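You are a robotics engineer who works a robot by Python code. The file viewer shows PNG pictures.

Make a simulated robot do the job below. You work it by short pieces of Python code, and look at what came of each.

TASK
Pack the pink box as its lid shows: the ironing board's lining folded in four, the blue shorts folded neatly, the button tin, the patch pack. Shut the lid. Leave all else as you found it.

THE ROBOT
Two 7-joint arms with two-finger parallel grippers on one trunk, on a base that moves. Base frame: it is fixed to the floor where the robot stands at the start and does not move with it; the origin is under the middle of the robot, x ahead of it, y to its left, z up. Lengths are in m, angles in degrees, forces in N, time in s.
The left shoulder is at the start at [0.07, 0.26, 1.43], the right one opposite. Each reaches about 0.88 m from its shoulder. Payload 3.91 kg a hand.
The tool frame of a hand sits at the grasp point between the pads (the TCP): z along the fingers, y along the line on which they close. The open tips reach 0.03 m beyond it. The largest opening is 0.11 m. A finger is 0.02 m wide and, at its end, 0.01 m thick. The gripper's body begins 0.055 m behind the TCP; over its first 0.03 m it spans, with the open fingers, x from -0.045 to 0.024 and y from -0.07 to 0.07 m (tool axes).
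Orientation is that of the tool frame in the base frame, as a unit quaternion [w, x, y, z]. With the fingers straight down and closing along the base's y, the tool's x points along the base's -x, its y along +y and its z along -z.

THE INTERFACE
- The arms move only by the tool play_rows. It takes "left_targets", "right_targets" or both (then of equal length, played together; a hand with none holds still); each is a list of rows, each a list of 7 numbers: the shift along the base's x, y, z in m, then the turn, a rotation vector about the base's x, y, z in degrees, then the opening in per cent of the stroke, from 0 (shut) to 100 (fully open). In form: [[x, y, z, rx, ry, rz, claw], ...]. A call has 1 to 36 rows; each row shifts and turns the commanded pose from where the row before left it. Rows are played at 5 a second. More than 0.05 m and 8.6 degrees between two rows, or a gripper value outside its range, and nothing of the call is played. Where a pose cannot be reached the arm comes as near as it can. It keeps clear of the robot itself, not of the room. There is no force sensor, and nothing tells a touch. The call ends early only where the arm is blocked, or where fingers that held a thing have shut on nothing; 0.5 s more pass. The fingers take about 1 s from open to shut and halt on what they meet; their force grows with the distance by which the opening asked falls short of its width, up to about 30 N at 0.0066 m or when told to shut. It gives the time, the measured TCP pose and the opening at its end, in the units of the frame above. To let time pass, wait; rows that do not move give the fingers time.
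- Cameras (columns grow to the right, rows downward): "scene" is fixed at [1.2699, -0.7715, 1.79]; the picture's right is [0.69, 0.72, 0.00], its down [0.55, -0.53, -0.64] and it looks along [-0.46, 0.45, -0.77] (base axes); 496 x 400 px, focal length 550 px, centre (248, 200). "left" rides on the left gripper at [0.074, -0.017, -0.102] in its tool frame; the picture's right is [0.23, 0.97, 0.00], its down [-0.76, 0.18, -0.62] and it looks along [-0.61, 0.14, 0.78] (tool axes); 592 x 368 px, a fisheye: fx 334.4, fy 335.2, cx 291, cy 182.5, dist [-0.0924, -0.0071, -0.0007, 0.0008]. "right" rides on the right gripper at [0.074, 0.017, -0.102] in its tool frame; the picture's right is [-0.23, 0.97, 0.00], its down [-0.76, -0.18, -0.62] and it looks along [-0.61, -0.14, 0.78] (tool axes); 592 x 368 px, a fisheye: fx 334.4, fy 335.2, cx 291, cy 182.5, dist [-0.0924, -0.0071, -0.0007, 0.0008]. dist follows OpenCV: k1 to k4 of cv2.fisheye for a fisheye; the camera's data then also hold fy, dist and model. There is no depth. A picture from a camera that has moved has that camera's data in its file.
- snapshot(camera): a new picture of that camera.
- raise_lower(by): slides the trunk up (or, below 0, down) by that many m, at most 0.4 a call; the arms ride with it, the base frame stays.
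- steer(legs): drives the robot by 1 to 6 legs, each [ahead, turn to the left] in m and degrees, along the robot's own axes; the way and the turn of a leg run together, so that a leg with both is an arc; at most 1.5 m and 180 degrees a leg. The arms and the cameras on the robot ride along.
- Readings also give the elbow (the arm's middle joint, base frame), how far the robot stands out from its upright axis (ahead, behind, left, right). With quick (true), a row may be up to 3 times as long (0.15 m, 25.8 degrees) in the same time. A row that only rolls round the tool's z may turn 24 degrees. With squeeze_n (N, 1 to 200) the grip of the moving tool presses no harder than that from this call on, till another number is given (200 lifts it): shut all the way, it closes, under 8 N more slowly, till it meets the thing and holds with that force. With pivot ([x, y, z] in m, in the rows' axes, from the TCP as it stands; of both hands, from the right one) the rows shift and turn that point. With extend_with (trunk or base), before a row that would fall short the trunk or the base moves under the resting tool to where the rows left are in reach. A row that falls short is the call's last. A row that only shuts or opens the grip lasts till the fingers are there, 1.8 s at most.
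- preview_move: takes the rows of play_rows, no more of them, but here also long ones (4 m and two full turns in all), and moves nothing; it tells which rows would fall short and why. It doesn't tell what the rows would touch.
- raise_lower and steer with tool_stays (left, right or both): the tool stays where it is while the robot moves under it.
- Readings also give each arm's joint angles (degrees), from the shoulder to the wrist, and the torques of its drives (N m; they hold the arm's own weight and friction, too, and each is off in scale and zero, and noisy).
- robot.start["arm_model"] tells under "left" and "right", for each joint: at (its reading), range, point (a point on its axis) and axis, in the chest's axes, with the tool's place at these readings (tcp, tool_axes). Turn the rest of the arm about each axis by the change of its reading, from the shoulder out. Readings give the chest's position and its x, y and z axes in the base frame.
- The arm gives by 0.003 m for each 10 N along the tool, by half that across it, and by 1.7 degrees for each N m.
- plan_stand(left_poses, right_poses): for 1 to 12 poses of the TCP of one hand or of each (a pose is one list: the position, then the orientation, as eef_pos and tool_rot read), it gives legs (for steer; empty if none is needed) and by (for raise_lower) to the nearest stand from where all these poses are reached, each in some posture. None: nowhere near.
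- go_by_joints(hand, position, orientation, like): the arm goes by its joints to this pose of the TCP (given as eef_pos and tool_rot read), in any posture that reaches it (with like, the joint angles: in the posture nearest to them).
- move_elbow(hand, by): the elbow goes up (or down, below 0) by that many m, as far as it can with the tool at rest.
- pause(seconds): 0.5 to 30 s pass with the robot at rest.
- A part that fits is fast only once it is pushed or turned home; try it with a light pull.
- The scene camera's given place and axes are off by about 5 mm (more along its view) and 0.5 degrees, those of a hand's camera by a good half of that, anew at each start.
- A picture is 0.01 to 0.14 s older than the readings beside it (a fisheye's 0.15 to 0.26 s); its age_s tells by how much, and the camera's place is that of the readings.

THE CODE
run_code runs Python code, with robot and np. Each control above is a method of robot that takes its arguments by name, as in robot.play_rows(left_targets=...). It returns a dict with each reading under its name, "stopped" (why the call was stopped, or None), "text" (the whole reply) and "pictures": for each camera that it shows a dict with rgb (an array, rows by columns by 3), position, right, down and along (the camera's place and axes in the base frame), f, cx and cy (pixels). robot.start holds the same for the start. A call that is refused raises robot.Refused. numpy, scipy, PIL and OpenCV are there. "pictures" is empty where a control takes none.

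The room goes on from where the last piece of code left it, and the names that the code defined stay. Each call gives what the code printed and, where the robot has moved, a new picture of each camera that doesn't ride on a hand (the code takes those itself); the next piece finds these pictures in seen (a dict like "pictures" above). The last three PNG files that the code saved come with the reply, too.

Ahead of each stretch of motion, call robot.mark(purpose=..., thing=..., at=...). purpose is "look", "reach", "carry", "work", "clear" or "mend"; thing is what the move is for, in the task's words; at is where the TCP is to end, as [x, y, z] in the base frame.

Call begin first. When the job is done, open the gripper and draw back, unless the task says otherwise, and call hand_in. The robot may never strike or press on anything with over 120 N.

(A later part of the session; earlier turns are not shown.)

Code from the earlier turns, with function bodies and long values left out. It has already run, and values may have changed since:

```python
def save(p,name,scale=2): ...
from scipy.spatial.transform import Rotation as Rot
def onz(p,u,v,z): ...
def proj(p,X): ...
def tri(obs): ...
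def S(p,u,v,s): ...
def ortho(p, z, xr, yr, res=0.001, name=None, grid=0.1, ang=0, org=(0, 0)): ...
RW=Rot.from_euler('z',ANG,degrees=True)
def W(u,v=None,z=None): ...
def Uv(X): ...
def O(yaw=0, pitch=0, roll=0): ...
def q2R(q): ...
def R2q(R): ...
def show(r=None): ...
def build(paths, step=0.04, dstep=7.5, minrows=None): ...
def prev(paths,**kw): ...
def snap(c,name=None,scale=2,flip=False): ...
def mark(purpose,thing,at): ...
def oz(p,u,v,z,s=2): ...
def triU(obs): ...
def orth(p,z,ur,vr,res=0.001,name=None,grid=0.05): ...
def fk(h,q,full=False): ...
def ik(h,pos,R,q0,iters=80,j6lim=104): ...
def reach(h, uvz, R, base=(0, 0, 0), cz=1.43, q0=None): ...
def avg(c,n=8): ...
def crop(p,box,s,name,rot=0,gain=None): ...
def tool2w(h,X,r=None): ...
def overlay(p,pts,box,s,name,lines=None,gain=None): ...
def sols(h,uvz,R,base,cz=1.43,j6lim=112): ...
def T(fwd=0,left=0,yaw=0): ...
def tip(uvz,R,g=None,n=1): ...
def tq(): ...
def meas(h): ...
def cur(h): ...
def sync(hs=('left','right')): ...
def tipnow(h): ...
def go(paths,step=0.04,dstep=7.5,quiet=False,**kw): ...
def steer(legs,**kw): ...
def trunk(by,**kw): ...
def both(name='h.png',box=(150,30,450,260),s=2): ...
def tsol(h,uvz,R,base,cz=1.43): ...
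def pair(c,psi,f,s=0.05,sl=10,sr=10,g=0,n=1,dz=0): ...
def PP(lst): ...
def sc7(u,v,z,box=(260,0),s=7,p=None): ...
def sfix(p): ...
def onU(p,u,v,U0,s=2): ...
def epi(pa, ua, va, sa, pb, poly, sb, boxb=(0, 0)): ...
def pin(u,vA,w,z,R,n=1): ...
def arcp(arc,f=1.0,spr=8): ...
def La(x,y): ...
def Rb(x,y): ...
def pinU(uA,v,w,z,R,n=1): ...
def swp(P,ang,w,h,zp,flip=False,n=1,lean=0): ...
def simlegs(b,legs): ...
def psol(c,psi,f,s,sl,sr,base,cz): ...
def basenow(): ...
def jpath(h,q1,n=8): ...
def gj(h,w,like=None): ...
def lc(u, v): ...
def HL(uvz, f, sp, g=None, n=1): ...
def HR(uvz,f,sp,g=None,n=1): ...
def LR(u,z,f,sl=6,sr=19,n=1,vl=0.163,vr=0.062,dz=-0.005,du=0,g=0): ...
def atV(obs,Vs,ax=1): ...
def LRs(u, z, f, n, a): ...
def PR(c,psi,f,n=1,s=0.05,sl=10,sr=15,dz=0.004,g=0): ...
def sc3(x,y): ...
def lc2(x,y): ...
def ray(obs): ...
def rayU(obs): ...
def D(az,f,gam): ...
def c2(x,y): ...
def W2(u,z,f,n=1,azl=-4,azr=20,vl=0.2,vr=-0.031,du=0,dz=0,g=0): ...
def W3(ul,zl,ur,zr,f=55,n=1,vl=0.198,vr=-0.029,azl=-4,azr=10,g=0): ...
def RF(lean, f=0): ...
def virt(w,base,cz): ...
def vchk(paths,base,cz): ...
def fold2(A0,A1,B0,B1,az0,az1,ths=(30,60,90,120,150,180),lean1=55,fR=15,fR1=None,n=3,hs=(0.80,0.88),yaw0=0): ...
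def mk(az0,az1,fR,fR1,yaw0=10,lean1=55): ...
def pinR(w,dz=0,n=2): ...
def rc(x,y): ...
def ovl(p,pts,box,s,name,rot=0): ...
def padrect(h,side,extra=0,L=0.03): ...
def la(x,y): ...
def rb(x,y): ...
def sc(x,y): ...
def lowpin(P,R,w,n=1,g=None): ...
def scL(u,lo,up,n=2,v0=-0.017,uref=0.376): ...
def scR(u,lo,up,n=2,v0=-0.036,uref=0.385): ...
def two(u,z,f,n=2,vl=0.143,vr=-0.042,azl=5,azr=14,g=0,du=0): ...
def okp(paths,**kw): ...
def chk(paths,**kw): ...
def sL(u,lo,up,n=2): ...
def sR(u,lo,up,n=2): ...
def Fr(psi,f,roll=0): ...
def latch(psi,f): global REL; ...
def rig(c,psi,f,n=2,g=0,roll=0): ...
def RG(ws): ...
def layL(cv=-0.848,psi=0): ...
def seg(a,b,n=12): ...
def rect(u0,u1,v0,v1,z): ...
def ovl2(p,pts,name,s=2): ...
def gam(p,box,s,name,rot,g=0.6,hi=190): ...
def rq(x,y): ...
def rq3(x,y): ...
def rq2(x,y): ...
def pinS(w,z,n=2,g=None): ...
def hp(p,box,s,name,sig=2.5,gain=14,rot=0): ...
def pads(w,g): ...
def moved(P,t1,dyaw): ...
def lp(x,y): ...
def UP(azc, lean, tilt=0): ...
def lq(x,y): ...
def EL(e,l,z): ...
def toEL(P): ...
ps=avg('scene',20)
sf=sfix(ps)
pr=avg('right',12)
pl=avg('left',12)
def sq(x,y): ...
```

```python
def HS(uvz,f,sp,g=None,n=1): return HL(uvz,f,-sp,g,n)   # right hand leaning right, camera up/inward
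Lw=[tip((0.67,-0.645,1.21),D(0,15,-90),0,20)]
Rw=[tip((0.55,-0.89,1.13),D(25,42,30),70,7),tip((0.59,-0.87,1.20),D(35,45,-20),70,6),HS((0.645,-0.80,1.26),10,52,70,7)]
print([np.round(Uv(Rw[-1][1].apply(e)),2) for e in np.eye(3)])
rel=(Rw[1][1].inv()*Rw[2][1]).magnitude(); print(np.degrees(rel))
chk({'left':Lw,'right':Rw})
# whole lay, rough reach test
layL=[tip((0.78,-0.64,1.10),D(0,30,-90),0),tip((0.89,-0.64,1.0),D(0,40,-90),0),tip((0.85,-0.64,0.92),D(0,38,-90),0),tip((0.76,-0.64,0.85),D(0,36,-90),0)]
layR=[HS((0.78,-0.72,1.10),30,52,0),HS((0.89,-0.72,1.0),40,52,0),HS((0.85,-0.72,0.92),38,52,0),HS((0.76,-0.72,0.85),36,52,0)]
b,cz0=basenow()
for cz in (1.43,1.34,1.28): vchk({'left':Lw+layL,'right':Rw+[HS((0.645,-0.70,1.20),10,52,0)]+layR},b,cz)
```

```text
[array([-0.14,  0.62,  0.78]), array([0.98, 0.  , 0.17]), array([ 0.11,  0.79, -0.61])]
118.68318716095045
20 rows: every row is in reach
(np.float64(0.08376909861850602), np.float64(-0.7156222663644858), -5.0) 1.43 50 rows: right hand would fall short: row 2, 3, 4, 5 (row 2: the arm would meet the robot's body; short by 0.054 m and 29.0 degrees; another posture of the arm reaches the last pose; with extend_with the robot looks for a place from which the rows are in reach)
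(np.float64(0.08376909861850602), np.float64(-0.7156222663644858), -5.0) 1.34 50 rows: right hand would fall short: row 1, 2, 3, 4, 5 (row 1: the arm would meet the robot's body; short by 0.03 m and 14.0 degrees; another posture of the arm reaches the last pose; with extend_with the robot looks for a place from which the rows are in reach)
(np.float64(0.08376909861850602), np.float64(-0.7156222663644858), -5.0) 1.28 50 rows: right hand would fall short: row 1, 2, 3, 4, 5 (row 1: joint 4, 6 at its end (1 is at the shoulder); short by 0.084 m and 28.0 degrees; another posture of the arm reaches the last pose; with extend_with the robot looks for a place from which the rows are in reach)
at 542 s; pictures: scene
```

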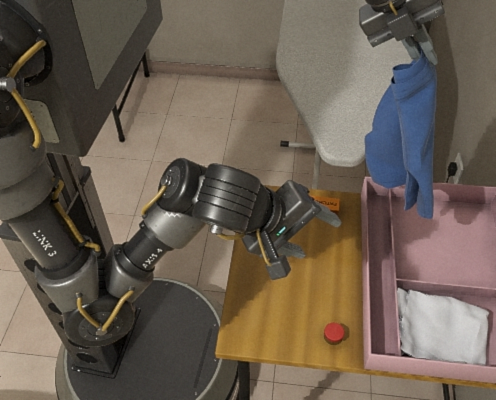

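```python
Rw=[tip((0.58,-0.87,1.16),D(40,40,70),70,4),HR((0.645,-0.80,1.25),10,44,70,6)]
Lw=[tip((0.67,-0.645,1.21),D(0,15,-90),0,10)]
print([np.round(Uv(Rw[-1][1].apply(e)),2) for e in np.eye(3)])
chk({'left':Lw,'right':Rw})
layR=[HR((0.78,-0.72,1.10),30,44,0),HR((0.89,-0.72,1.0),40,44,0),HR((0.85,-0.72,0.92),38,44,0),HR((0.76,-0.72,0.85),36,44,0)]
chk({'left':Lw+[tip((0.67,-0.645,1.21),D(0,15,-90),0,2)]+layL,'right':Rw+[HR((0.645,-0.70,1.20),10,44,0,2)]+layR})
```

```text
[array([ 0.12, -0.72, -0.68]), array([-0.98, -0.  , -0.17]), array([ 0.12,  0.69, -0.71])]
10 rows: right hand would fall short: row 8, 9, 10 (row 8: joint 6 at its end (1 is at the shoulder); short by 0.009 m and 1.0 degrees; another posture of the arm reaches the last pose; with extend_with the robot looks for a place from which the rows are in reach)
32 rows: right hand would fall short: row 8, 9, 10, 11, 12, 13, 14, 15, 16, 21, 22, 23, 24, 25, 26, 27, 28, 29, 30, 31, 32 (row 8: joint 6 at its end (1 is at the shoulder); short by 0.009 m and 1.0 degrees; the last pose is in reach with the trunk moved by -0.1 m; with extend_with the robot looks for a place from which the rows are in reach)
at 542 s; pictures: scene
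```

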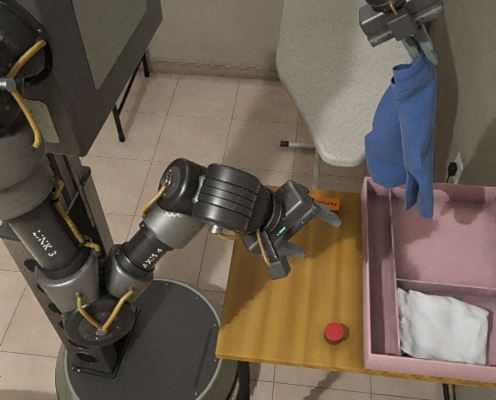

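```python
def solx(h,w,cz,seeds=([110,15,-100,110,-60,-20,90],[90,40,-70,110,-60,-20,20],[70,50,-60,100,-40,-30,0],[60,10,-120,100,-50,-60,80],[30,20,-30,100,20,-90,-60])):
    Rb=RW*Rot.from_euler('z',b[2],degrees=True); pos=Rb.inv().apply(W(w[0])-W(b[0],b[1],cz)); out=[]
    for q0 in seeds:
        q,e=ik(h,pos,Rb.inv()*w[1],q0,j6lim=112)
        if e<1.5e-3: out.append((np.round(q).astype(int).tolist(),np.round(Uv(Rb.apply(fk(h,q,True)[3][3])+W(b[0],b[1],cz)),2).tolist()))
    return out
for nm,w,cz in (('pre',Rw[-1],1.43),('gr',HR((0.645,-0.70,1.20),10,44),1.43),('l0',layR[0],1.34),('l1',layR[1],1.34),('l1',layR[1],1.26),('l2',layR[2],1.26),('l3',layR[3],1.34),('l3',layR[3],1.26)):
    print(nm,cz); [print('    ',s) for s in solx('right',w,cz)[:5]]
for nm,w,cz in (('l1',layL[1],1.34),('l1',layL[1],1.26),('l2',layL[2],1.26),('l3',layL[3],1.26)):
    print('L',nm,cz,solx('left',w,cz)[:1])
```

```text
pre 1.43
     ([97, 32, -95, 99, -43, 17, 66], [0.45, -1.19, 1.47])
     ([81, 30, -67, 96, -67, 9, 58], [0.46, -1.17, 1.39])
     ([76, 27, -57, 95, -75, 5, 55], [0.46, -1.16, 1.36])
     ([96, 32, -94, 99, -44, 17, 66], [0.45, -1.19, 1.46])
gr 1.43
     ([91, 19, -96, 94, -40, 8, 69], [0.49, -1.11, 1.43])
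     ([77, 17, -71, 91, -62, 0, 59], [0.48, -1.1, 1.36])
     ([72, 15, -61, 89, -70, -5, 55], [0.48, -1.08, 1.33])
     ([89, 19, -93, 94, -43, 7, 68], [0.49, -1.11, 1.42])
l0 1.34
     ([89, 15, -100, 72, -28, 9, 45], [0.5, -1.08, 1.33])
     ([76, 13, -72, 67, -50, -1, 27], [0.49, -1.07, 1.26])
     ([73, 12, -62, 66, -56, -5, 22], [0.49, -1.06, 1.24])
     ([90, 15, -104, 72, -25, 10, 48], [0.5, -1.08, 1.33])
l1 1.34
l1 1.26
     ([83, -3, -107, 26, -19, 31, 33], [0.51, -0.96, 1.21])
     ([82, -9, -94, 12, -32, 33, 16], [0.5, -0.92, 1.21])
     ([82, -9, -94, 13, -32, 33, 16], [0.5, -0.93, 1.21])
     ([84, -3, -112, 29, -14, 31, 39], [0.51, -0.97, 1.21])
     ([68, -17, 34, 22, -26, -57, -94], [0.49, -0.92, 1.15])
l2 1.26
     ([77, 2, -107, 39, -15, 21, 32], [0.5, -1.0, 1.17])
     ([71, 0, -77, 31, -36, 14, 4], [0.49, -0.98, 1.15])
     ([70, -1, -70, 28, -40, 12, -3], [0.49, -0.98, 1.14])
     ([79, 2, -115, 41, -8, 22, 41], [0.5, -1.0, 1.18])
     ([56, -19, 31, 33, -33, -58, -90], [0.45, -0.9, 1.08])
l3 1.34
     ([64, 6, -112, 47, -3, 13, 29], [0.46, -1.02, 1.16])
     ([54, 6, -79, 44, -25, 8, 0], [0.44, -1.02, 1.12])
     ([53, 5, -72, 43, -28, 6, -5], [0.44, -1.01, 1.12])
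     ([67, 4, -126, 47, 8, 12, 42], [0.47, -1.01, 1.18])
     ([38, -20, 31, 40, -36, -53, -96], [0.38, -0.89, 1.07])
l3 1.26
     ([72, 12, -109, 64, -9, 4, 32], [0.48, -1.06, 1.13])
     ([59, 13, -76, 62, -30, -2, 8], [0.45, -1.06, 1.07])
     ([56, 12, -69, 61, -35, -4, 3], [0.44, -1.06, 1.06])
     ([77, 10, -121, 65, 0, 5, 42], [0.49, -1.05, 1.16])
     ([37, -21, 26, 56, -50, -62, -75], [0.38, -0.88, 0.99])
L l1 1.34 [([89, 7, -118, 55, -44, -19, 56], [0.55, -0.48, 1.32])]
L l1 1.26 [([97, 8, -115, 60, -51, -16, 58], [0.55, -0.47, 1.3])]
L l2 1.26 [([91, 10, -117, 67, -49, -23, 62], [0.56, -0.46, 1.25])]
L l3 1.26 [([86, 13, -119, 84, -50, -35, 74], [0.55, -0.44, 1.22])]
at 542 s; pictures: none, as the robot has not moved
```

```python
def jpath(h,q1,cz=1.43):
    q0=np.array([8.2,7.0,-32.5,135.8,58.5,-101.5,-143.4]); Rb=RW*Rot.from_euler('z',b[2],degrees=True); o=W(b[0],b[1],cz)
    for s in np.linspace(0,1,9):
        q=q0+(np.array(q1)-q0)*s; r=fk(h,q,True); P_=r[0]; R_=r[1]
        Rm=R_ if isinstance(R_,Rot) else Rot.from_matrix(R_)
        print(round(s,2),np.round(Uv(Rb.apply(P_+Rm.apply([0,0,0.03]))+o),3),'cam',np.round(Uv(Rb.apply(P_+Rm.apply([0.074,0.017,-0.102]))+o),3),'elb',np.round(Uv(Rb.apply(r[3][3])+o),2))
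preR=HR((0.645,-0.81,1.25),12,38,70,6)
s=solx('right',preR,1.43); print(s); jpath('right',s[1][0])
```

```text
[([100, 31, -96, 101, -47, 13, 68], [0.45, -1.18, 1.48]), ([84, 29, -69, 98, -70, 6, 60], [0.46, -1.17, 1.41]), ([79, 27, -58, 96, -79, 2, 57], [0.46, -1.16, 1.38]), ([98, 32, -93, 100, -50, 13, 66], [0.45, -1.18, 1.47])]
0.0 [ 0.531 -0.881  1.092] cam [ 0.48  -0.996  1.178] elb [ 0.21 -1.02  1.06]
0.12 [ 0.614 -0.883  1.158] cam [ 0.525 -0.982  1.231] elb [ 0.26 -1.04  1.08]
0.25 [ 0.674 -0.852  1.239] cam [ 0.565 -0.952  1.277] elb [ 0.32 -1.06  1.11]
0.38 [ 0.701 -0.797  1.306] cam [ 0.602 -0.912  1.31 ] elb [ 0.36 -1.08  1.15]
0.5 [ 0.703 -0.735  1.34 ] cam [ 0.632 -0.87   1.324] elb [ 0.4  -1.1   1.19]
0.62 [ 0.69  -0.693  1.333] cam [ 0.653 -0.84   1.318] elb [ 0.43 -1.12  1.24]
0.75 [ 0.675 -0.69   1.3  ] cam [ 0.659 -0.841  1.299] elb [ 0.45 -1.14  1.29]
0.88 [ 0.661 -0.731  1.263] cam [ 0.647 -0.881  1.285] elb [ 0.46 -1.15  1.35]
1.0 [ 0.641 -0.806  1.247] cam [ 0.614 -0.946  1.301] elb [ 0.46 -1.17  1.41]
at 542 s; pictures: none, as the robot has not moved
```

```python
for e_ in ((0.61,-0.92,1.22),(0.62,-0.90,1.20)):
    preR=HR(e_,14,38,70,6)
    s=solx('right',preR,1.43); print(s); jpath('right',s[1][0])
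```

```text
[([99, 48, -100, 109, -46, 14, 57], [0.38, -1.27, 1.47]), ([80, 47, -69, 107, -67, 9, 52], [0.39, -1.26, 1.39]), ([73, 44, -57, 106, -75, 7, 50], [0.39, -1.25, 1.36]), ([101, 48, -103, 109, -43, 15, 58], [0.38, -1.26, 1.47])]
0.0 [ 0.531 -0.881  1.092] cam [ 0.48  -0.996  1.178] elb [ 0.21 -1.02  1.06]
0.12 [ 0.611 -0.897  1.157] cam [ 0.521 -0.994  1.233] elb [ 0.26 -1.05  1.08]
0.25 [ 0.667 -0.881  1.235] cam [ 0.556 -0.977  1.278] elb [ 0.3  -1.09  1.11]
0.38 [ 0.693 -0.84   1.298] cam [ 0.59  -0.951  1.308] elb [ 0.34 -1.12  1.15]
0.5 [ 0.695 -0.795  1.324] cam [ 0.619 -0.927  1.319] elb [ 0.37 -1.15  1.19]
0.62 [ 0.685 -0.771  1.31 ] cam [ 0.64  -0.916  1.308] elb [ 0.39 -1.18  1.24]
0.75 [ 0.669 -0.786  1.273] cam [ 0.645 -0.936  1.285] elb [ 0.4  -1.21  1.29]
0.88 [ 0.648 -0.842  1.237] cam [ 0.627 -0.99   1.266] elb [ 0.4  -1.24  1.35]
1.0 [ 0.613 -0.926  1.221] cam [ 0.581 -1.064  1.275] elb [ 0.38 -1.26  1.39]
[([96, 45, -100, 107, -44, 12, 57], [0.4, -1.25, 1.45]), ([78, 44, -70, 105, -65, 7, 51], [0.4, -1.24, 1.38]), ([71, 41, -59, 104, -73, 4, 49], [0.4, -1.23, 1.35]), ([98, 45, -104, 107, -41, 12, 58], [0.4, -1.25, 1.46])]
0.0 [ 0.531 -0.881  1.092] cam [ 0.48  -0.996  1.178] elb [ 0.21 -1.02  1.06]
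0.12 [ 0.609 -0.894  1.153] cam [ 0.52  -0.992  1.229] elb [ 0.26 -1.05  1.08]
0.25 [ 0.665 -0.877  1.227] cam [ 0.556 -0.973  1.272] elb [ 0.3  -1.08  1.11]
0.38 [ 0.693 -0.834  1.286] cam [ 0.59  -0.945  1.299] elb [ 0.34 -1.11  1.14]
0.5 [ 0.697 -0.788  1.311] cam [ 0.619 -0.919  1.307] elb [ 0.37 -1.14  1.19]
0.62 [ 0.688 -0.761  1.297] cam [ 0.641 -0.906  1.294] elb [ 0.39 -1.17  1.23]
0.75 [ 0.673 -0.772  1.26 ] cam [ 0.647 -0.921  1.269] elb [ 0.4  -1.2   1.28]
0.88 [ 0.652 -0.823  1.221] cam [ 0.631 -0.972  1.248] elb [ 0.41 -1.22  1.33]
1.0 [ 0.621 -0.904  1.202] cam [ 0.59  -1.043  1.254] elb [ 0.4  -1.25  1.38]
at 542 s; pictures: none, as the robot has not moved
```

```python
mark('carry','blue shorts',(0.67,-0.645,1.21))
go({'left':[tip((0.67,-0.645,1.21),D(0,15,-90),0,4)]},quiet=True)
mark('reach','blue shorts',(0.645,-0.80,1.23))
gj('right',HR((0.61,-0.92,1.22),14,38),like=[80,47,-69,107,-67,9,52])
p={'right':[HR((0.645,-0.80,1.225),12,38,70,4)]}
if chk(p): go(p)
ps=avg('scene',6); sf=sfix(ps); pr=avg('right',6); pl=avg('left',6)
save(ps,'s.png',2); gam(pr,(0,0,592,368),2,'r.png',0,0.75,230); gam(pl,(0,0,592,368),2,'l.png',0,0.75,230)
```

```text
None time: 548.0
left_eef_pos: [0.9212, -0.0759, 1.24]
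left_tool_
4 rows: every row is in reach
t 549.4 stopped None base [ 0.0838 -0.7156] -5.0 chest z 1.4299
  left UVz [ 0.6615 -0.6455  1.24  ] ypr [-90.1   0.2  15.5] w 0.0056 j [112.9, 14.3, -113.0, 100.3, -69.1, 3.3, 89.8] elb [ 0.5284 -0.4281  1.564 ]
  right UVz [ 0.64   -0.8184  1.2482] ypr [ 99.2  36.8 -14.9] w 0.0766 j [81.5, 27.9, -69.3, 97.2, -69.1, 3.1, 58.7] elb [ 0.4615 -1.1631  1.389 ]
  tips [ 0.6695 -0.6456  1.2111] [ 0.6448 -0.8     1.225 ] meas-cmd [array([0.1, 0.2, 0. ]), array([-0.1,  0.1,  0.1])]
at 550 s; pictures: scene, s.png, r.png, l.png
```

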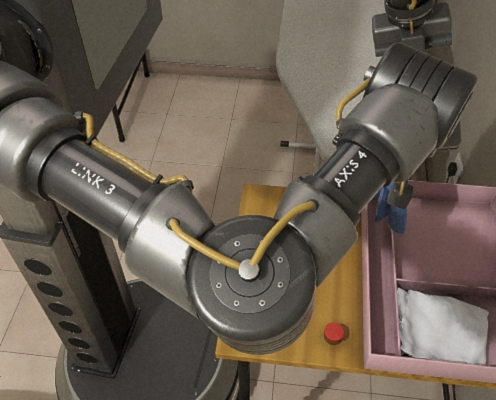

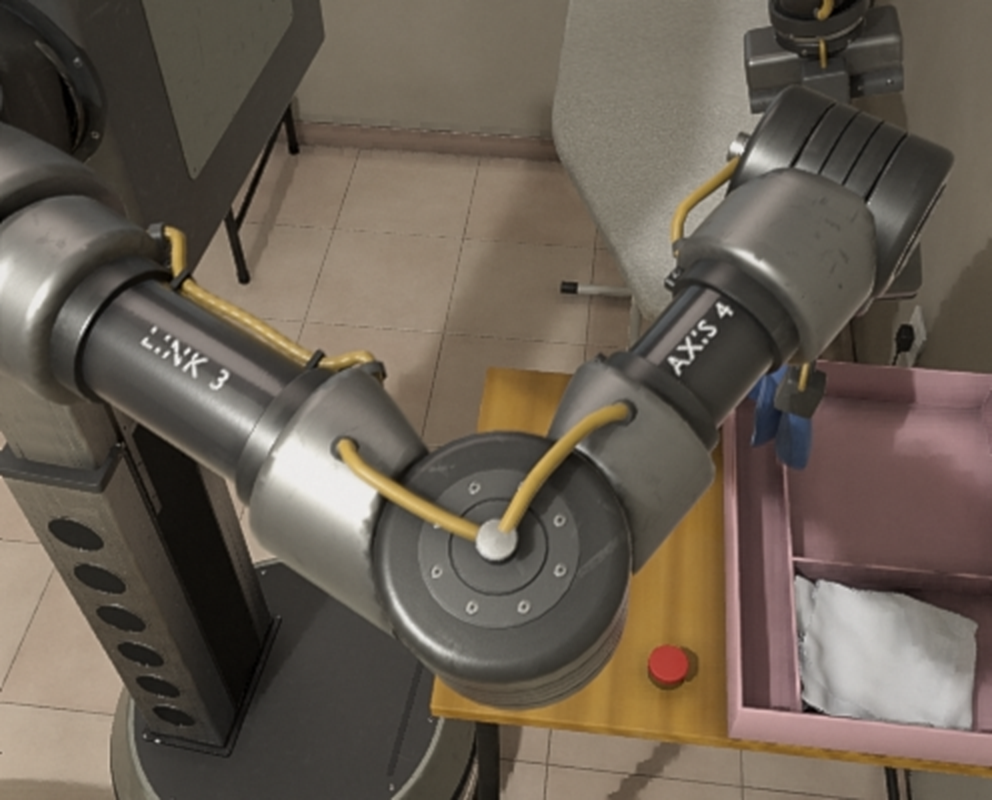

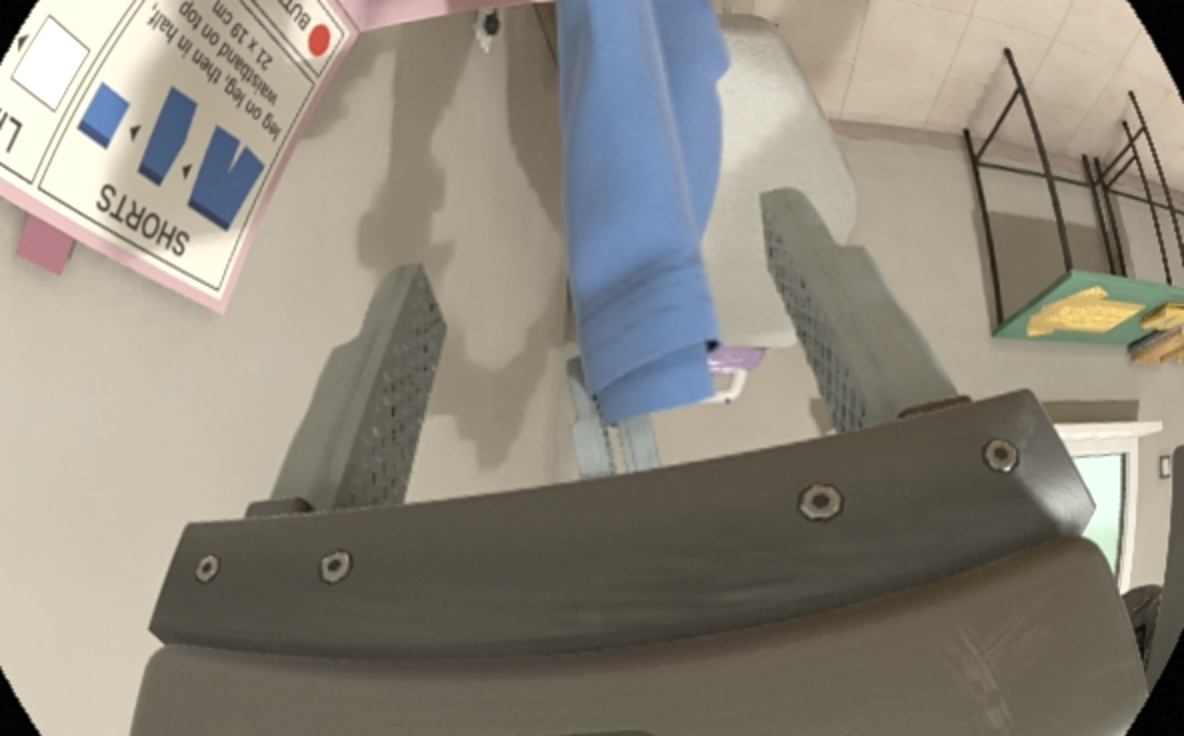

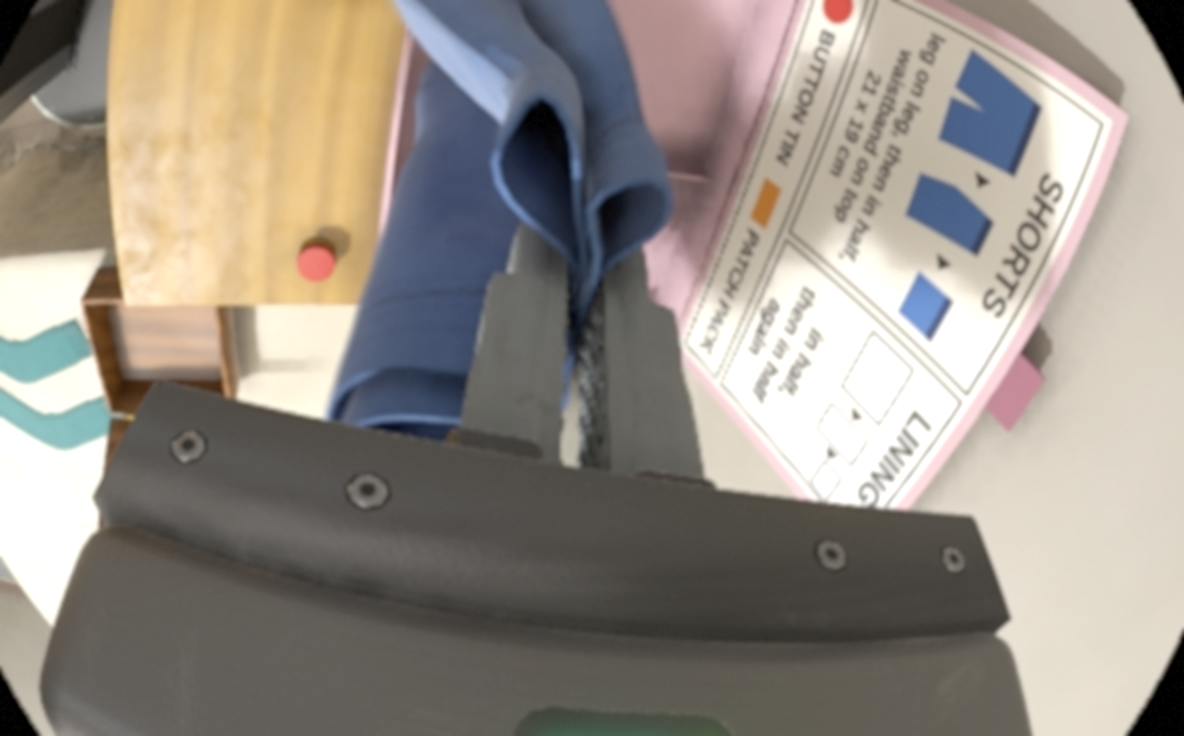

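```python
pr=avg('right',16); pl=avg('left',16)
print(triU([S(pr,720,343,2),S(pl,328,418,2)]))
print(triU([S(pr,700,262,2),S(pl,357,318,2)]))
gam(pr,(260,90,400,240),7,'r.png',180,0.9,230); gam(pl,(150,90,330,240),6,'l.png',0,0.7,170)
for k,v in dict(a=(460,372),b=(400,370),c=(360,380),d=(335,402),e=(328,418),i1=(350,424),i2=(400,418),i3=(458,420)).items():
    print(k,[np.round(oz(pl,*v,zz)[:2],3).tolist() for zz in (1.21,1.225,1.24)])
for k,v in dict(o1=(720,343),o2=(660,362),o3=(596,392),i1=(716,400),i2=(660,410),i3=(607,424),L=(570,360)).items():
    print(k,atV(S(pr,*v,2),[-0.74,-0.72,-0.70],1))
```

```text
(array([ 0.6118, -0.6913,  1.2148]), [0.0, 0.0])
(array([ 0.6199, -0.6862,  1.1797]), [0.0002, 0.0002])
a [[0.646, -0.68], [0.642, -0.667], [0.639, -0.654]]
b [[0.63, -0.68], [0.629, -0.667], [0.627, -0.654]]
c [[0.62, -0.683], [0.62, -0.669], [0.62, -0.656]]
d [[0.614, -0.69], [0.614, -0.676], [0.615, -0.662]]
e [[0.612, -0.696], [0.612, -0.681], [0.613, -0.666]]
i1 [[0.618, -0.698], [0.618, -0.683], [0.617, -0.668]]
i2 [[0.631, -0.696], [0.63, -0.681], [0.628, -0.666]]
i3 [[0.647, -0.697], [0.643, -0.682], [0.64, -0.667]]
o1 [[0.613, -0.74, 1.228], [0.612, -0.72, 1.222], [0.612, -0.7, 1.217]]
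o2 [[0.631, -0.74, 1.234], [0.633, -0.72, 1.229], [0.634, -0.7, 1.225]]
o3 [[0.65, -0.74, 1.244], [0.654, -0.72, 1.24], [0.657, -0.7, 1.237]]
i1 [[0.613, -0.74, 1.245], [0.613, -0.72, 1.242], [0.613, -0.7, 1.238]]
i2 [[0.63, -0.74, 1.249], [0.632, -0.72, 1.246], [0.633, -0.7, 1.243]]
i3 [[0.646, -0.74, 1.254], [0.649, -0.72, 1.251], [0.652, -0.7, 1.249]]
L [[0.659, -0.74, 1.234], [0.664, -0.72, 1.23], [0.668, -0.7, 1.225]]
at 552 s; pictures: r.png, l.png
```

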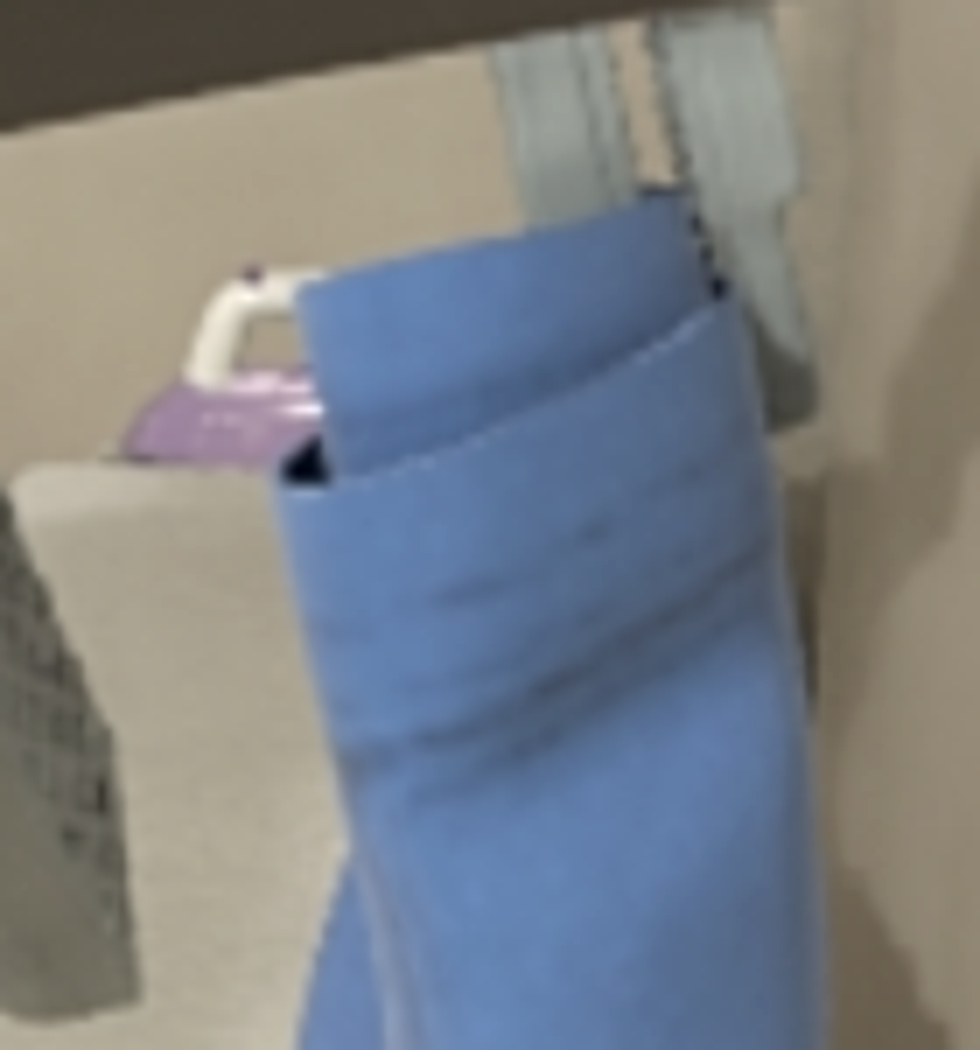

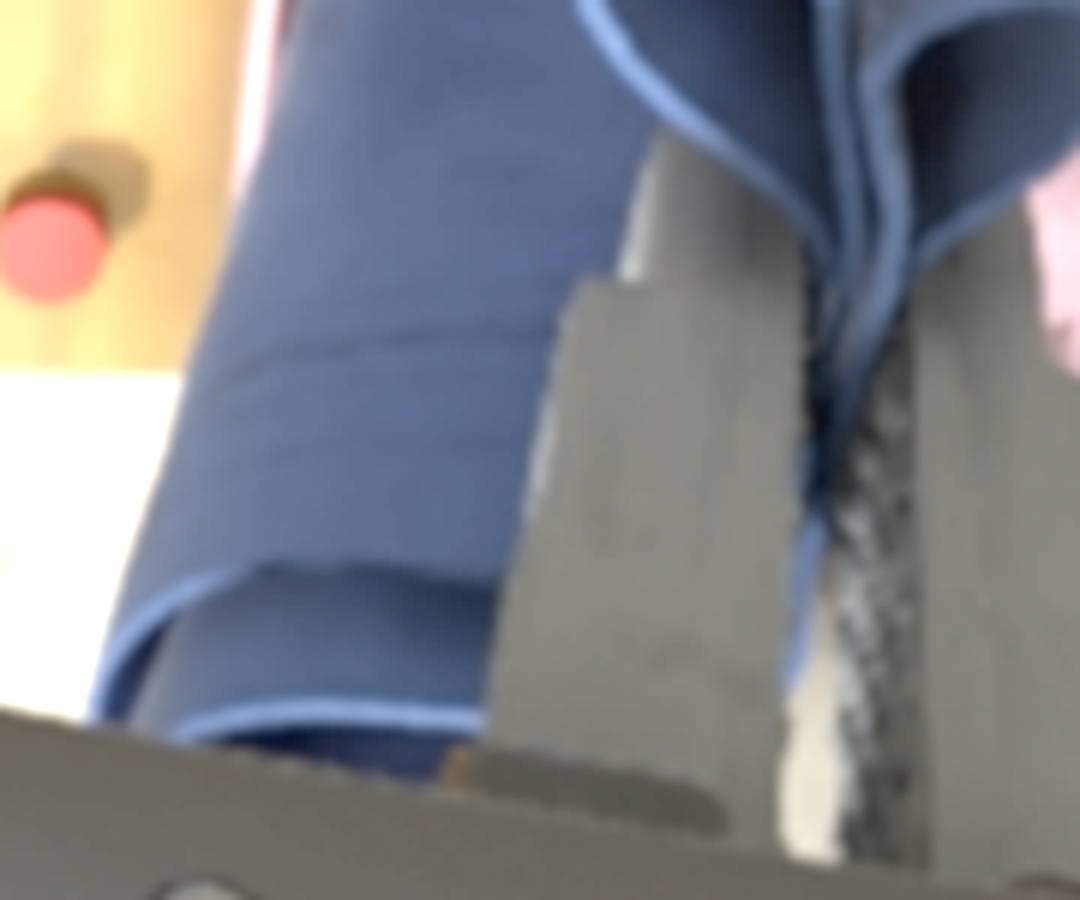

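```python
pin=[HR((0.646,-0.74,1.205),13,46,75,3),HR((0.648,-0.689,1.186),13,47,75,3),HR((0.674,-0.701,1.187),14,43,70,3),HR((0.674,-0.709,1.188),15,39,42,3)]
if chk({'right':pin}):
    go({'right':pin}); robot.pause(seconds=0.5)
    pr=avg('right',4); pl=avg('left',4)
    gam(pr,(150,0,450,260),4,'r.png',180,0.9,230); gam(pl,(150,0,420,240),4,'l.png',0,0.7,170)
```

```text
12 rows: every row is in reach
t 554.9 stopped None base [ 0.0838 -0.7156] -5.0 chest z 1.4304
  left UVz [ 0.6614 -0.6458  1.2401] ypr [-90.2   0.1  15.6] w 0.0056 j [112.9, 14.3, -113.0, 100.3, -69.1, 3.2, 89.8] elb [ 0.5284 -0.4281  1.564 ]
  right UVz [ 0.6672 -0.7284  1.2101] ypr [101.9  37.4 -19.2] w 0.0466 j [78.6, 16.1, -73.4, 87.3, -61.6, -4.7, 54.4] elb [ 0.4887 -1.0895  1.365 ]
  tips [ 0.6694 -0.6458  1.2112] [ 0.6733 -0.7095  1.1876] meas-cmd [array([-0.1, -0.1,  0.1]), array([-0.7, -0.5, -0.4])]
at 556 s; pictures: scene, r.png, l.png
```

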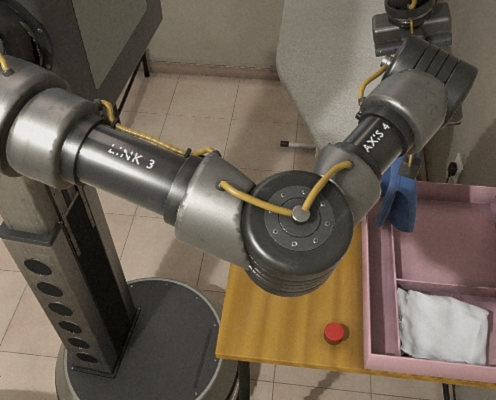

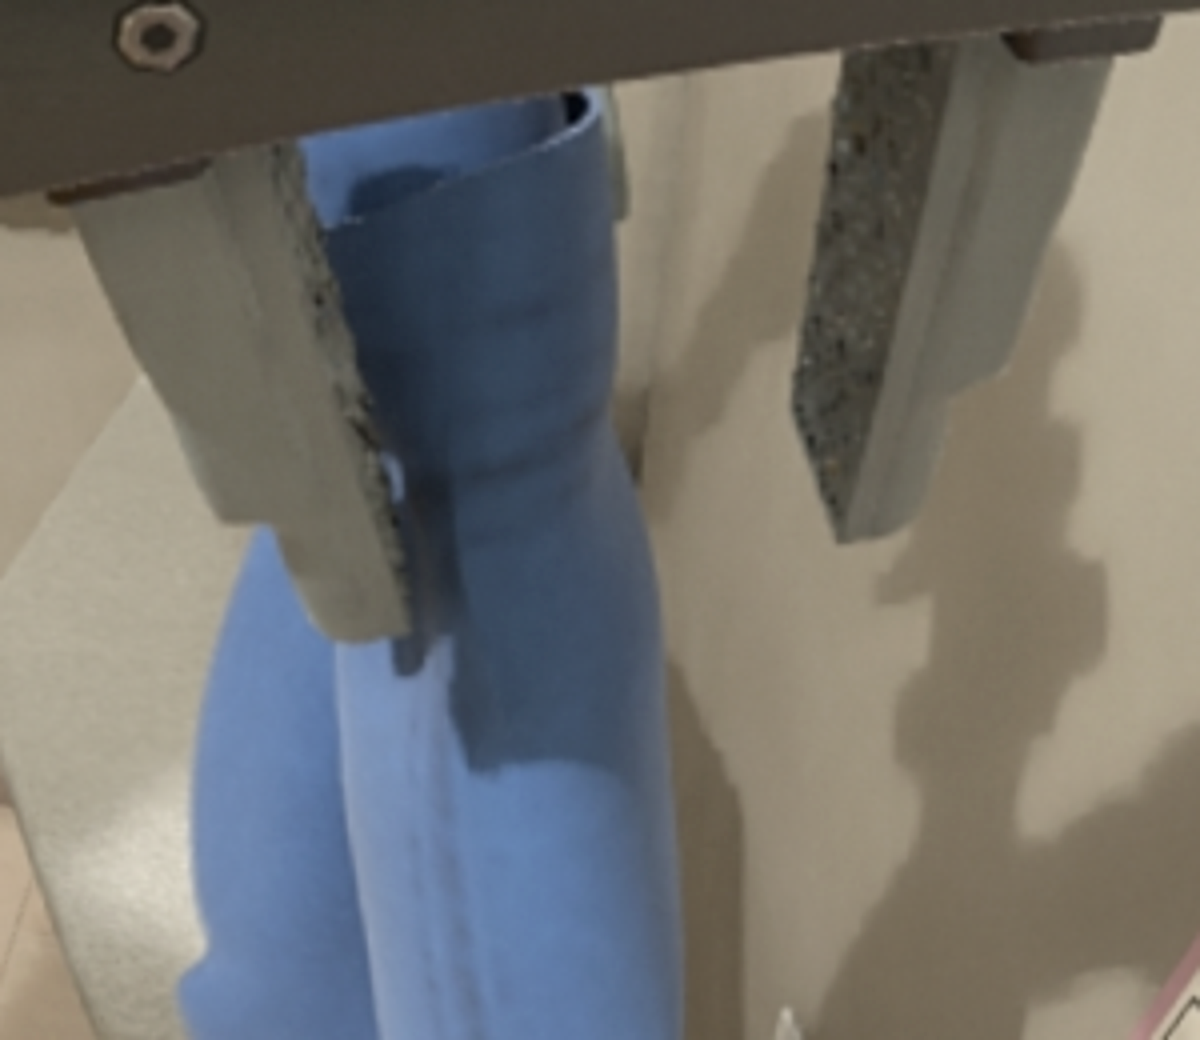

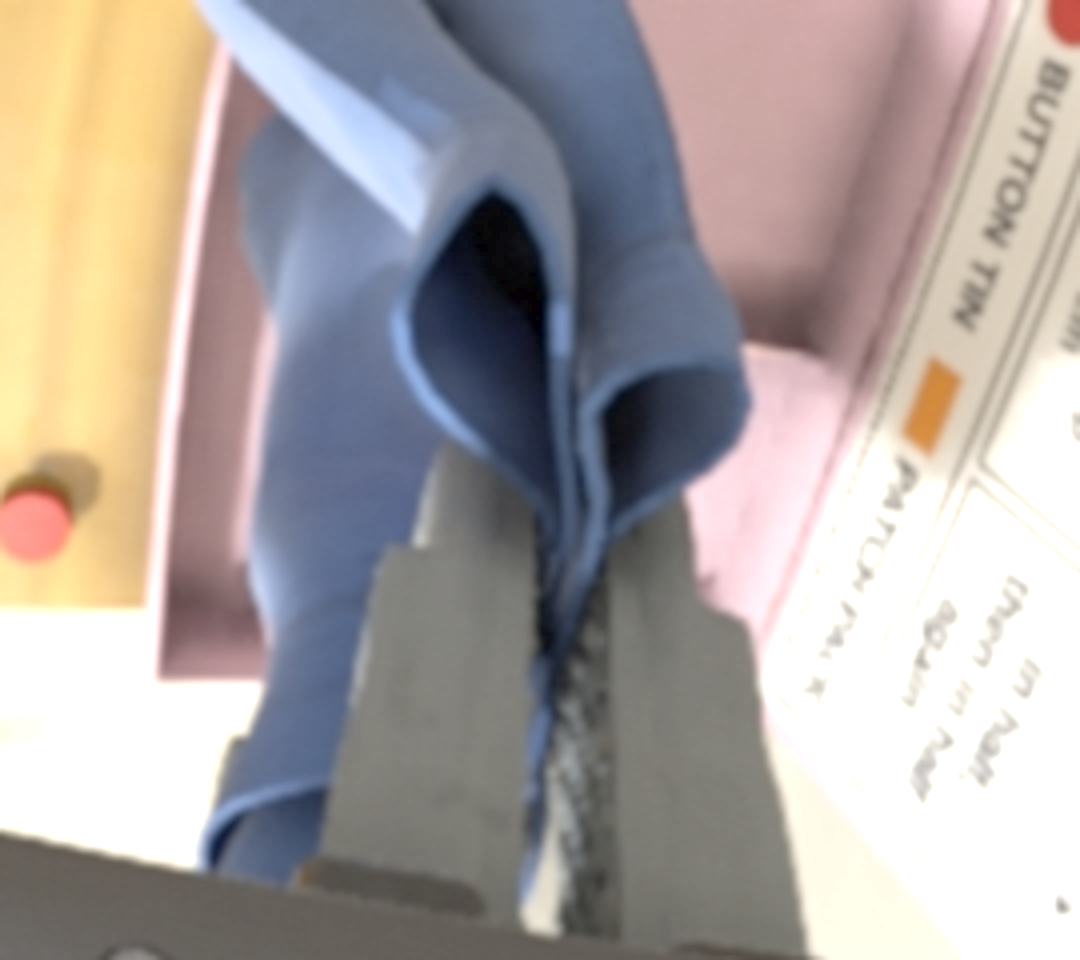

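```python
go({'right':[HR((0.668,-0.710,1.188),15,38,22,2),HR((0.671,-0.712,1.189),15,38,5,3),(None,None,0,1)]},quiet=True)
mark('work','blue shorts',(0.672,-0.72,1.2))
go({'right':[HR((0.671,-0.718,1.198),15,38,0,3)]})
pr=avg('right',4); pl=avg('left',4); ps=avg('scene',4)
gam(pr,(150,0,450,260),4,'r.png',180,0.9,230); gam(pl,(120,0,420,240),4,'l.png',0,0.7,170); gam(ps,(340,120,496,300),5,'s.png',0,0.75,220)
```

```text
t 559.5 stopped None base [ 0.0838 -0.7156] -5.0 chest z 1.4304
  left UVz [ 0.6613 -0.6466  1.2405] ypr [-90.2   0.4  15.6] w 0.0056 j [112.9, 14.4, -112.9, 100.3, -68.9, 3.2, 89.8] elb [ 0.529  -0.4273  1.564 ]
  right UVz [ 0.6648 -0.7351  1.2204] ypr [101.5  36.5 -18.6] w 0.0081 j [79.9, 16.6, -72.9, 88.3, -63.6, -4.2, 55.9] elb [ 0.4889 -1.0923  1.374 ]
  tips [ 0.6693 -0.6468  1.2116] [ 0.6709 -0.7166  1.1975] meas-cmd [array([-0.1, -0.9,  0.5]), array([-0.1,  1.4, -0.4])]
at 560 s; pictures: scene, r.png, l.png, s.png
```

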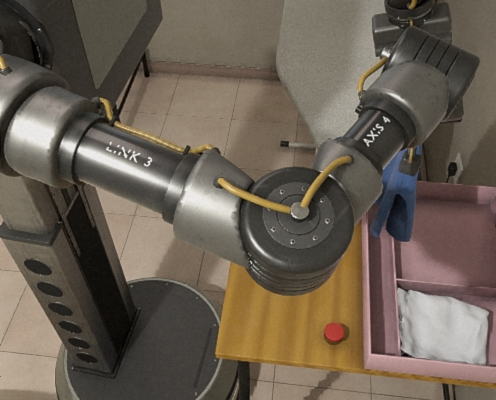

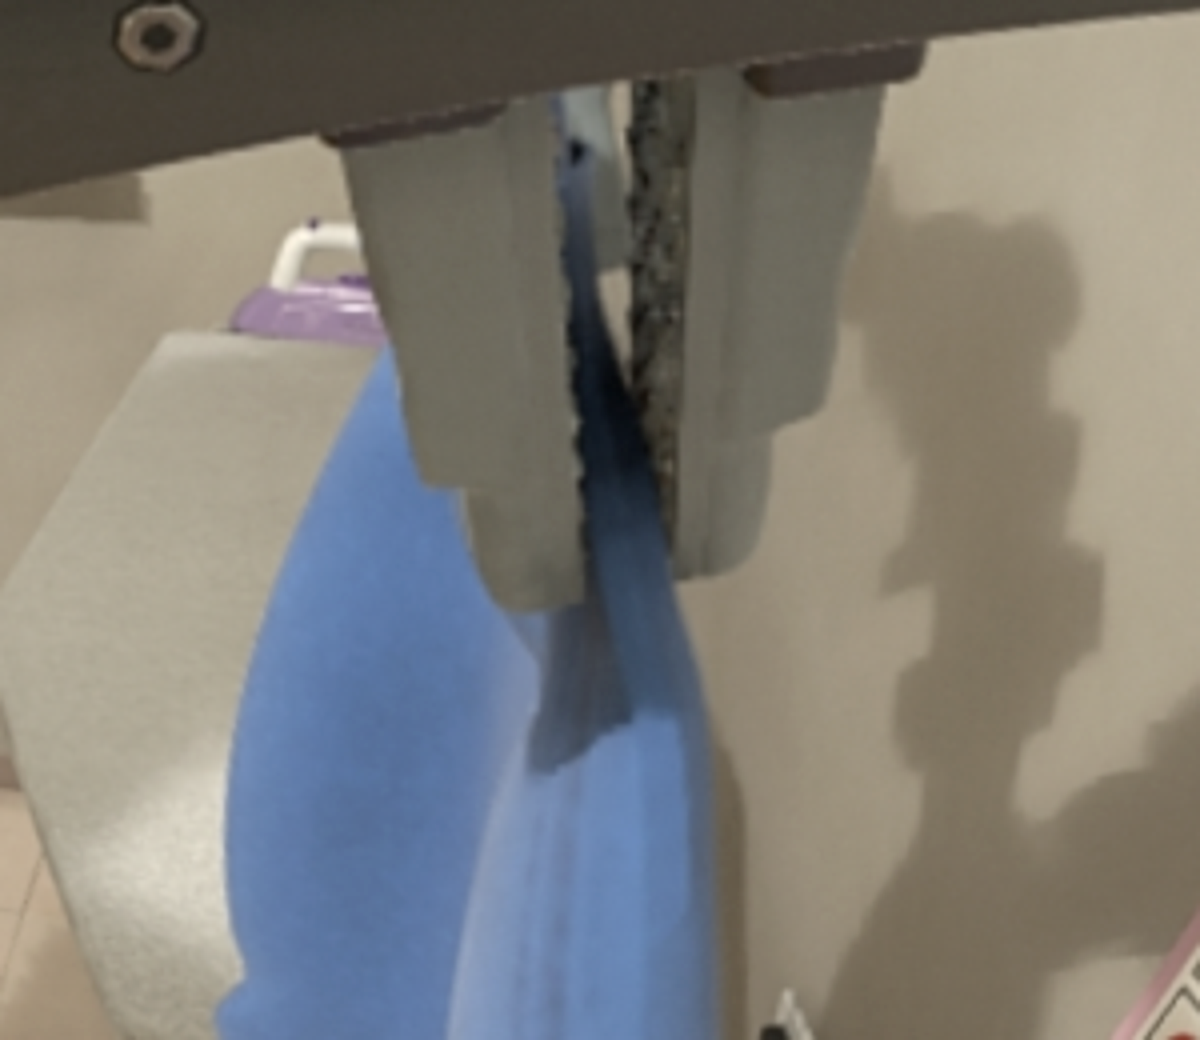

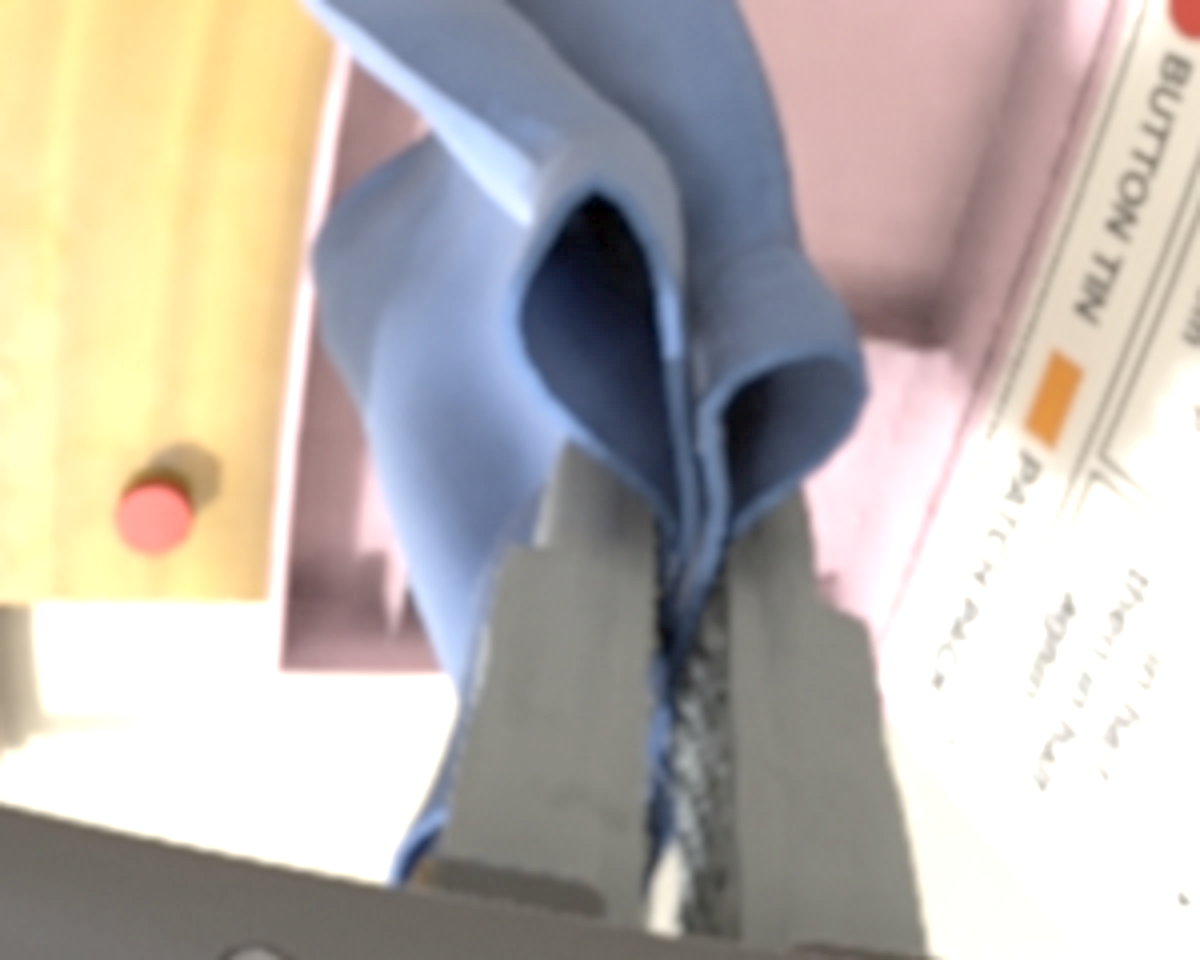

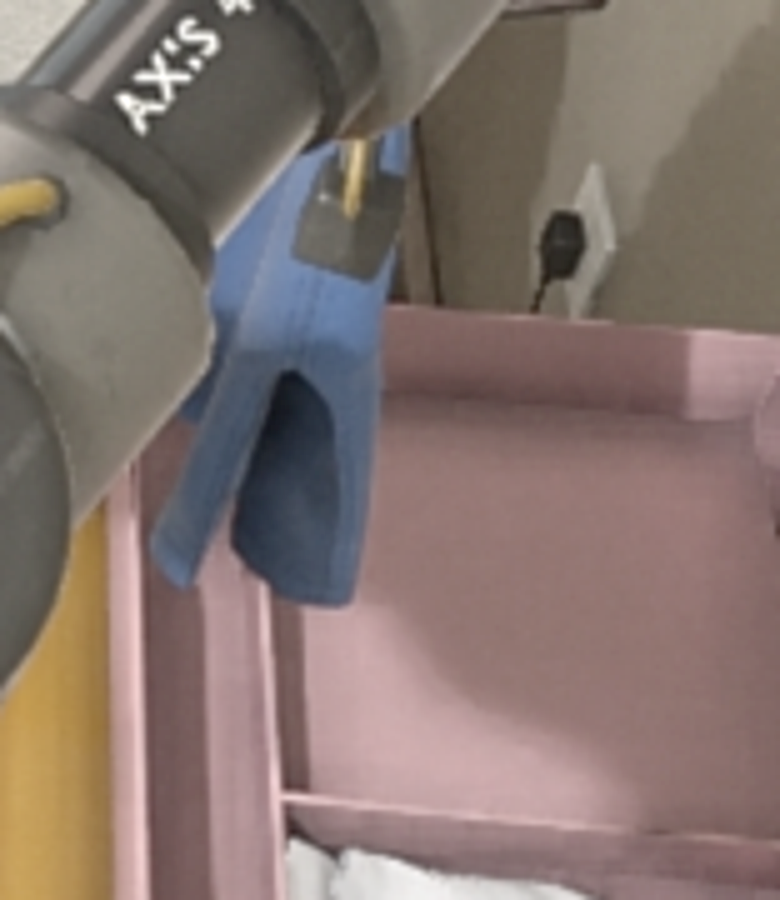

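```python
ps=avg('scene',10); sf=sfix(ps); pl=avg('left',8); pr=avg('right',6)
print(triU([S(sf,340+180/5,120+585/5,1),S(pl,120+315/4,255/4,1)]))
print(atV(S(sf,340+345/5,120+603/5,1),[-0.76,-0.74,-0.72],1))
gam(pr,(0,0,592,368),2,'r.png',180,0.9,230)
```

```text
(array([ 0.6462, -0.7334,  0.901 ]), [0.0036, 0.0036])
[[0.706, -0.76, 0.934], [0.713, -0.74, 0.907], [0.72, -0.72, 0.881]]
at 560 s; pictures: r.png
```

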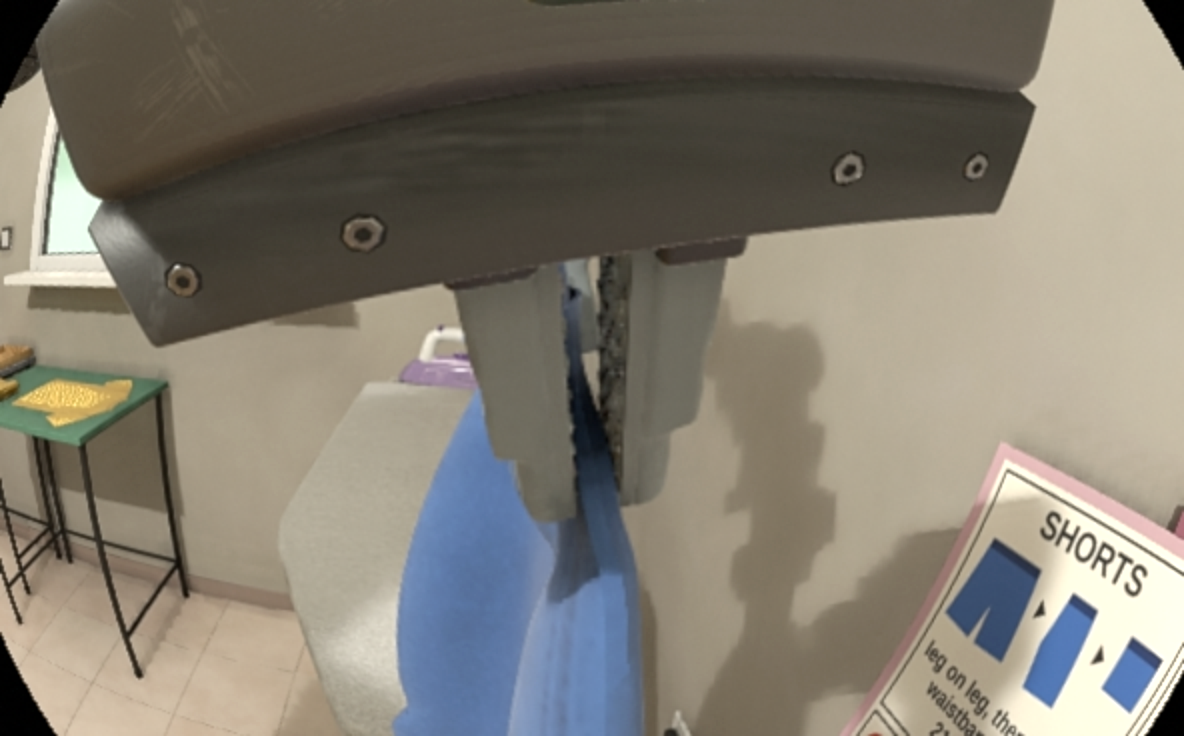

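```python
c0=latch(0,15); print(c0)
# ease the band by 2 mm
for h,sg in (('left',-1),('right',1)): REL[h]=(REL[h][0]+Fr(0,15).inv().apply(W([0,sg*0.001,0])),REL[h][1])
A=[rig((0.585,-0.70,1.205),0,15,5)]
chk(RG(A))
B=[rig((0.68,-0.688,1.11),0,28,4),rig((0.78,-0.675,1.04),0,40,5)]
vchk(RG([rig((0.585,-0.70,1.135),0,15,2)]+B),b,1.36)
for cz in (1.31,1.27): vchk(RG([rig((0.78,-0.675,0.99),0,40,3),rig((0.87,-0.67,0.99),0,45,3)]),b,cz)
for cz in (1.27,): vchk(RG([rig((0.87,-0.67,0.95),0,45,3),rig((0.83,-0.67,0.905),0,42,3),rig((0.76,-0.67,0.85),0,36,3)]),b,cz)
```

```text
[ 0.6702 -0.6819  1.2046]
5 rows: every row is in reach
(np.float64(0.08376909861850602), np.float64(-0.7156222663644858), -5.0) 1.36 OK
(np.float64(0.08376909861850602), np.float64(-0.7156222663644858), -5.0) 1.31 OK
(np.float64(0.08376909861850602), np.float64(-0.7156222663644858), -5.0) 1.27 OK
(np.float64(0.08376909861850602), np.float64(-0.7156222663644858), -5.0) 1.27 OK
at 560 s; pictures: scene
```

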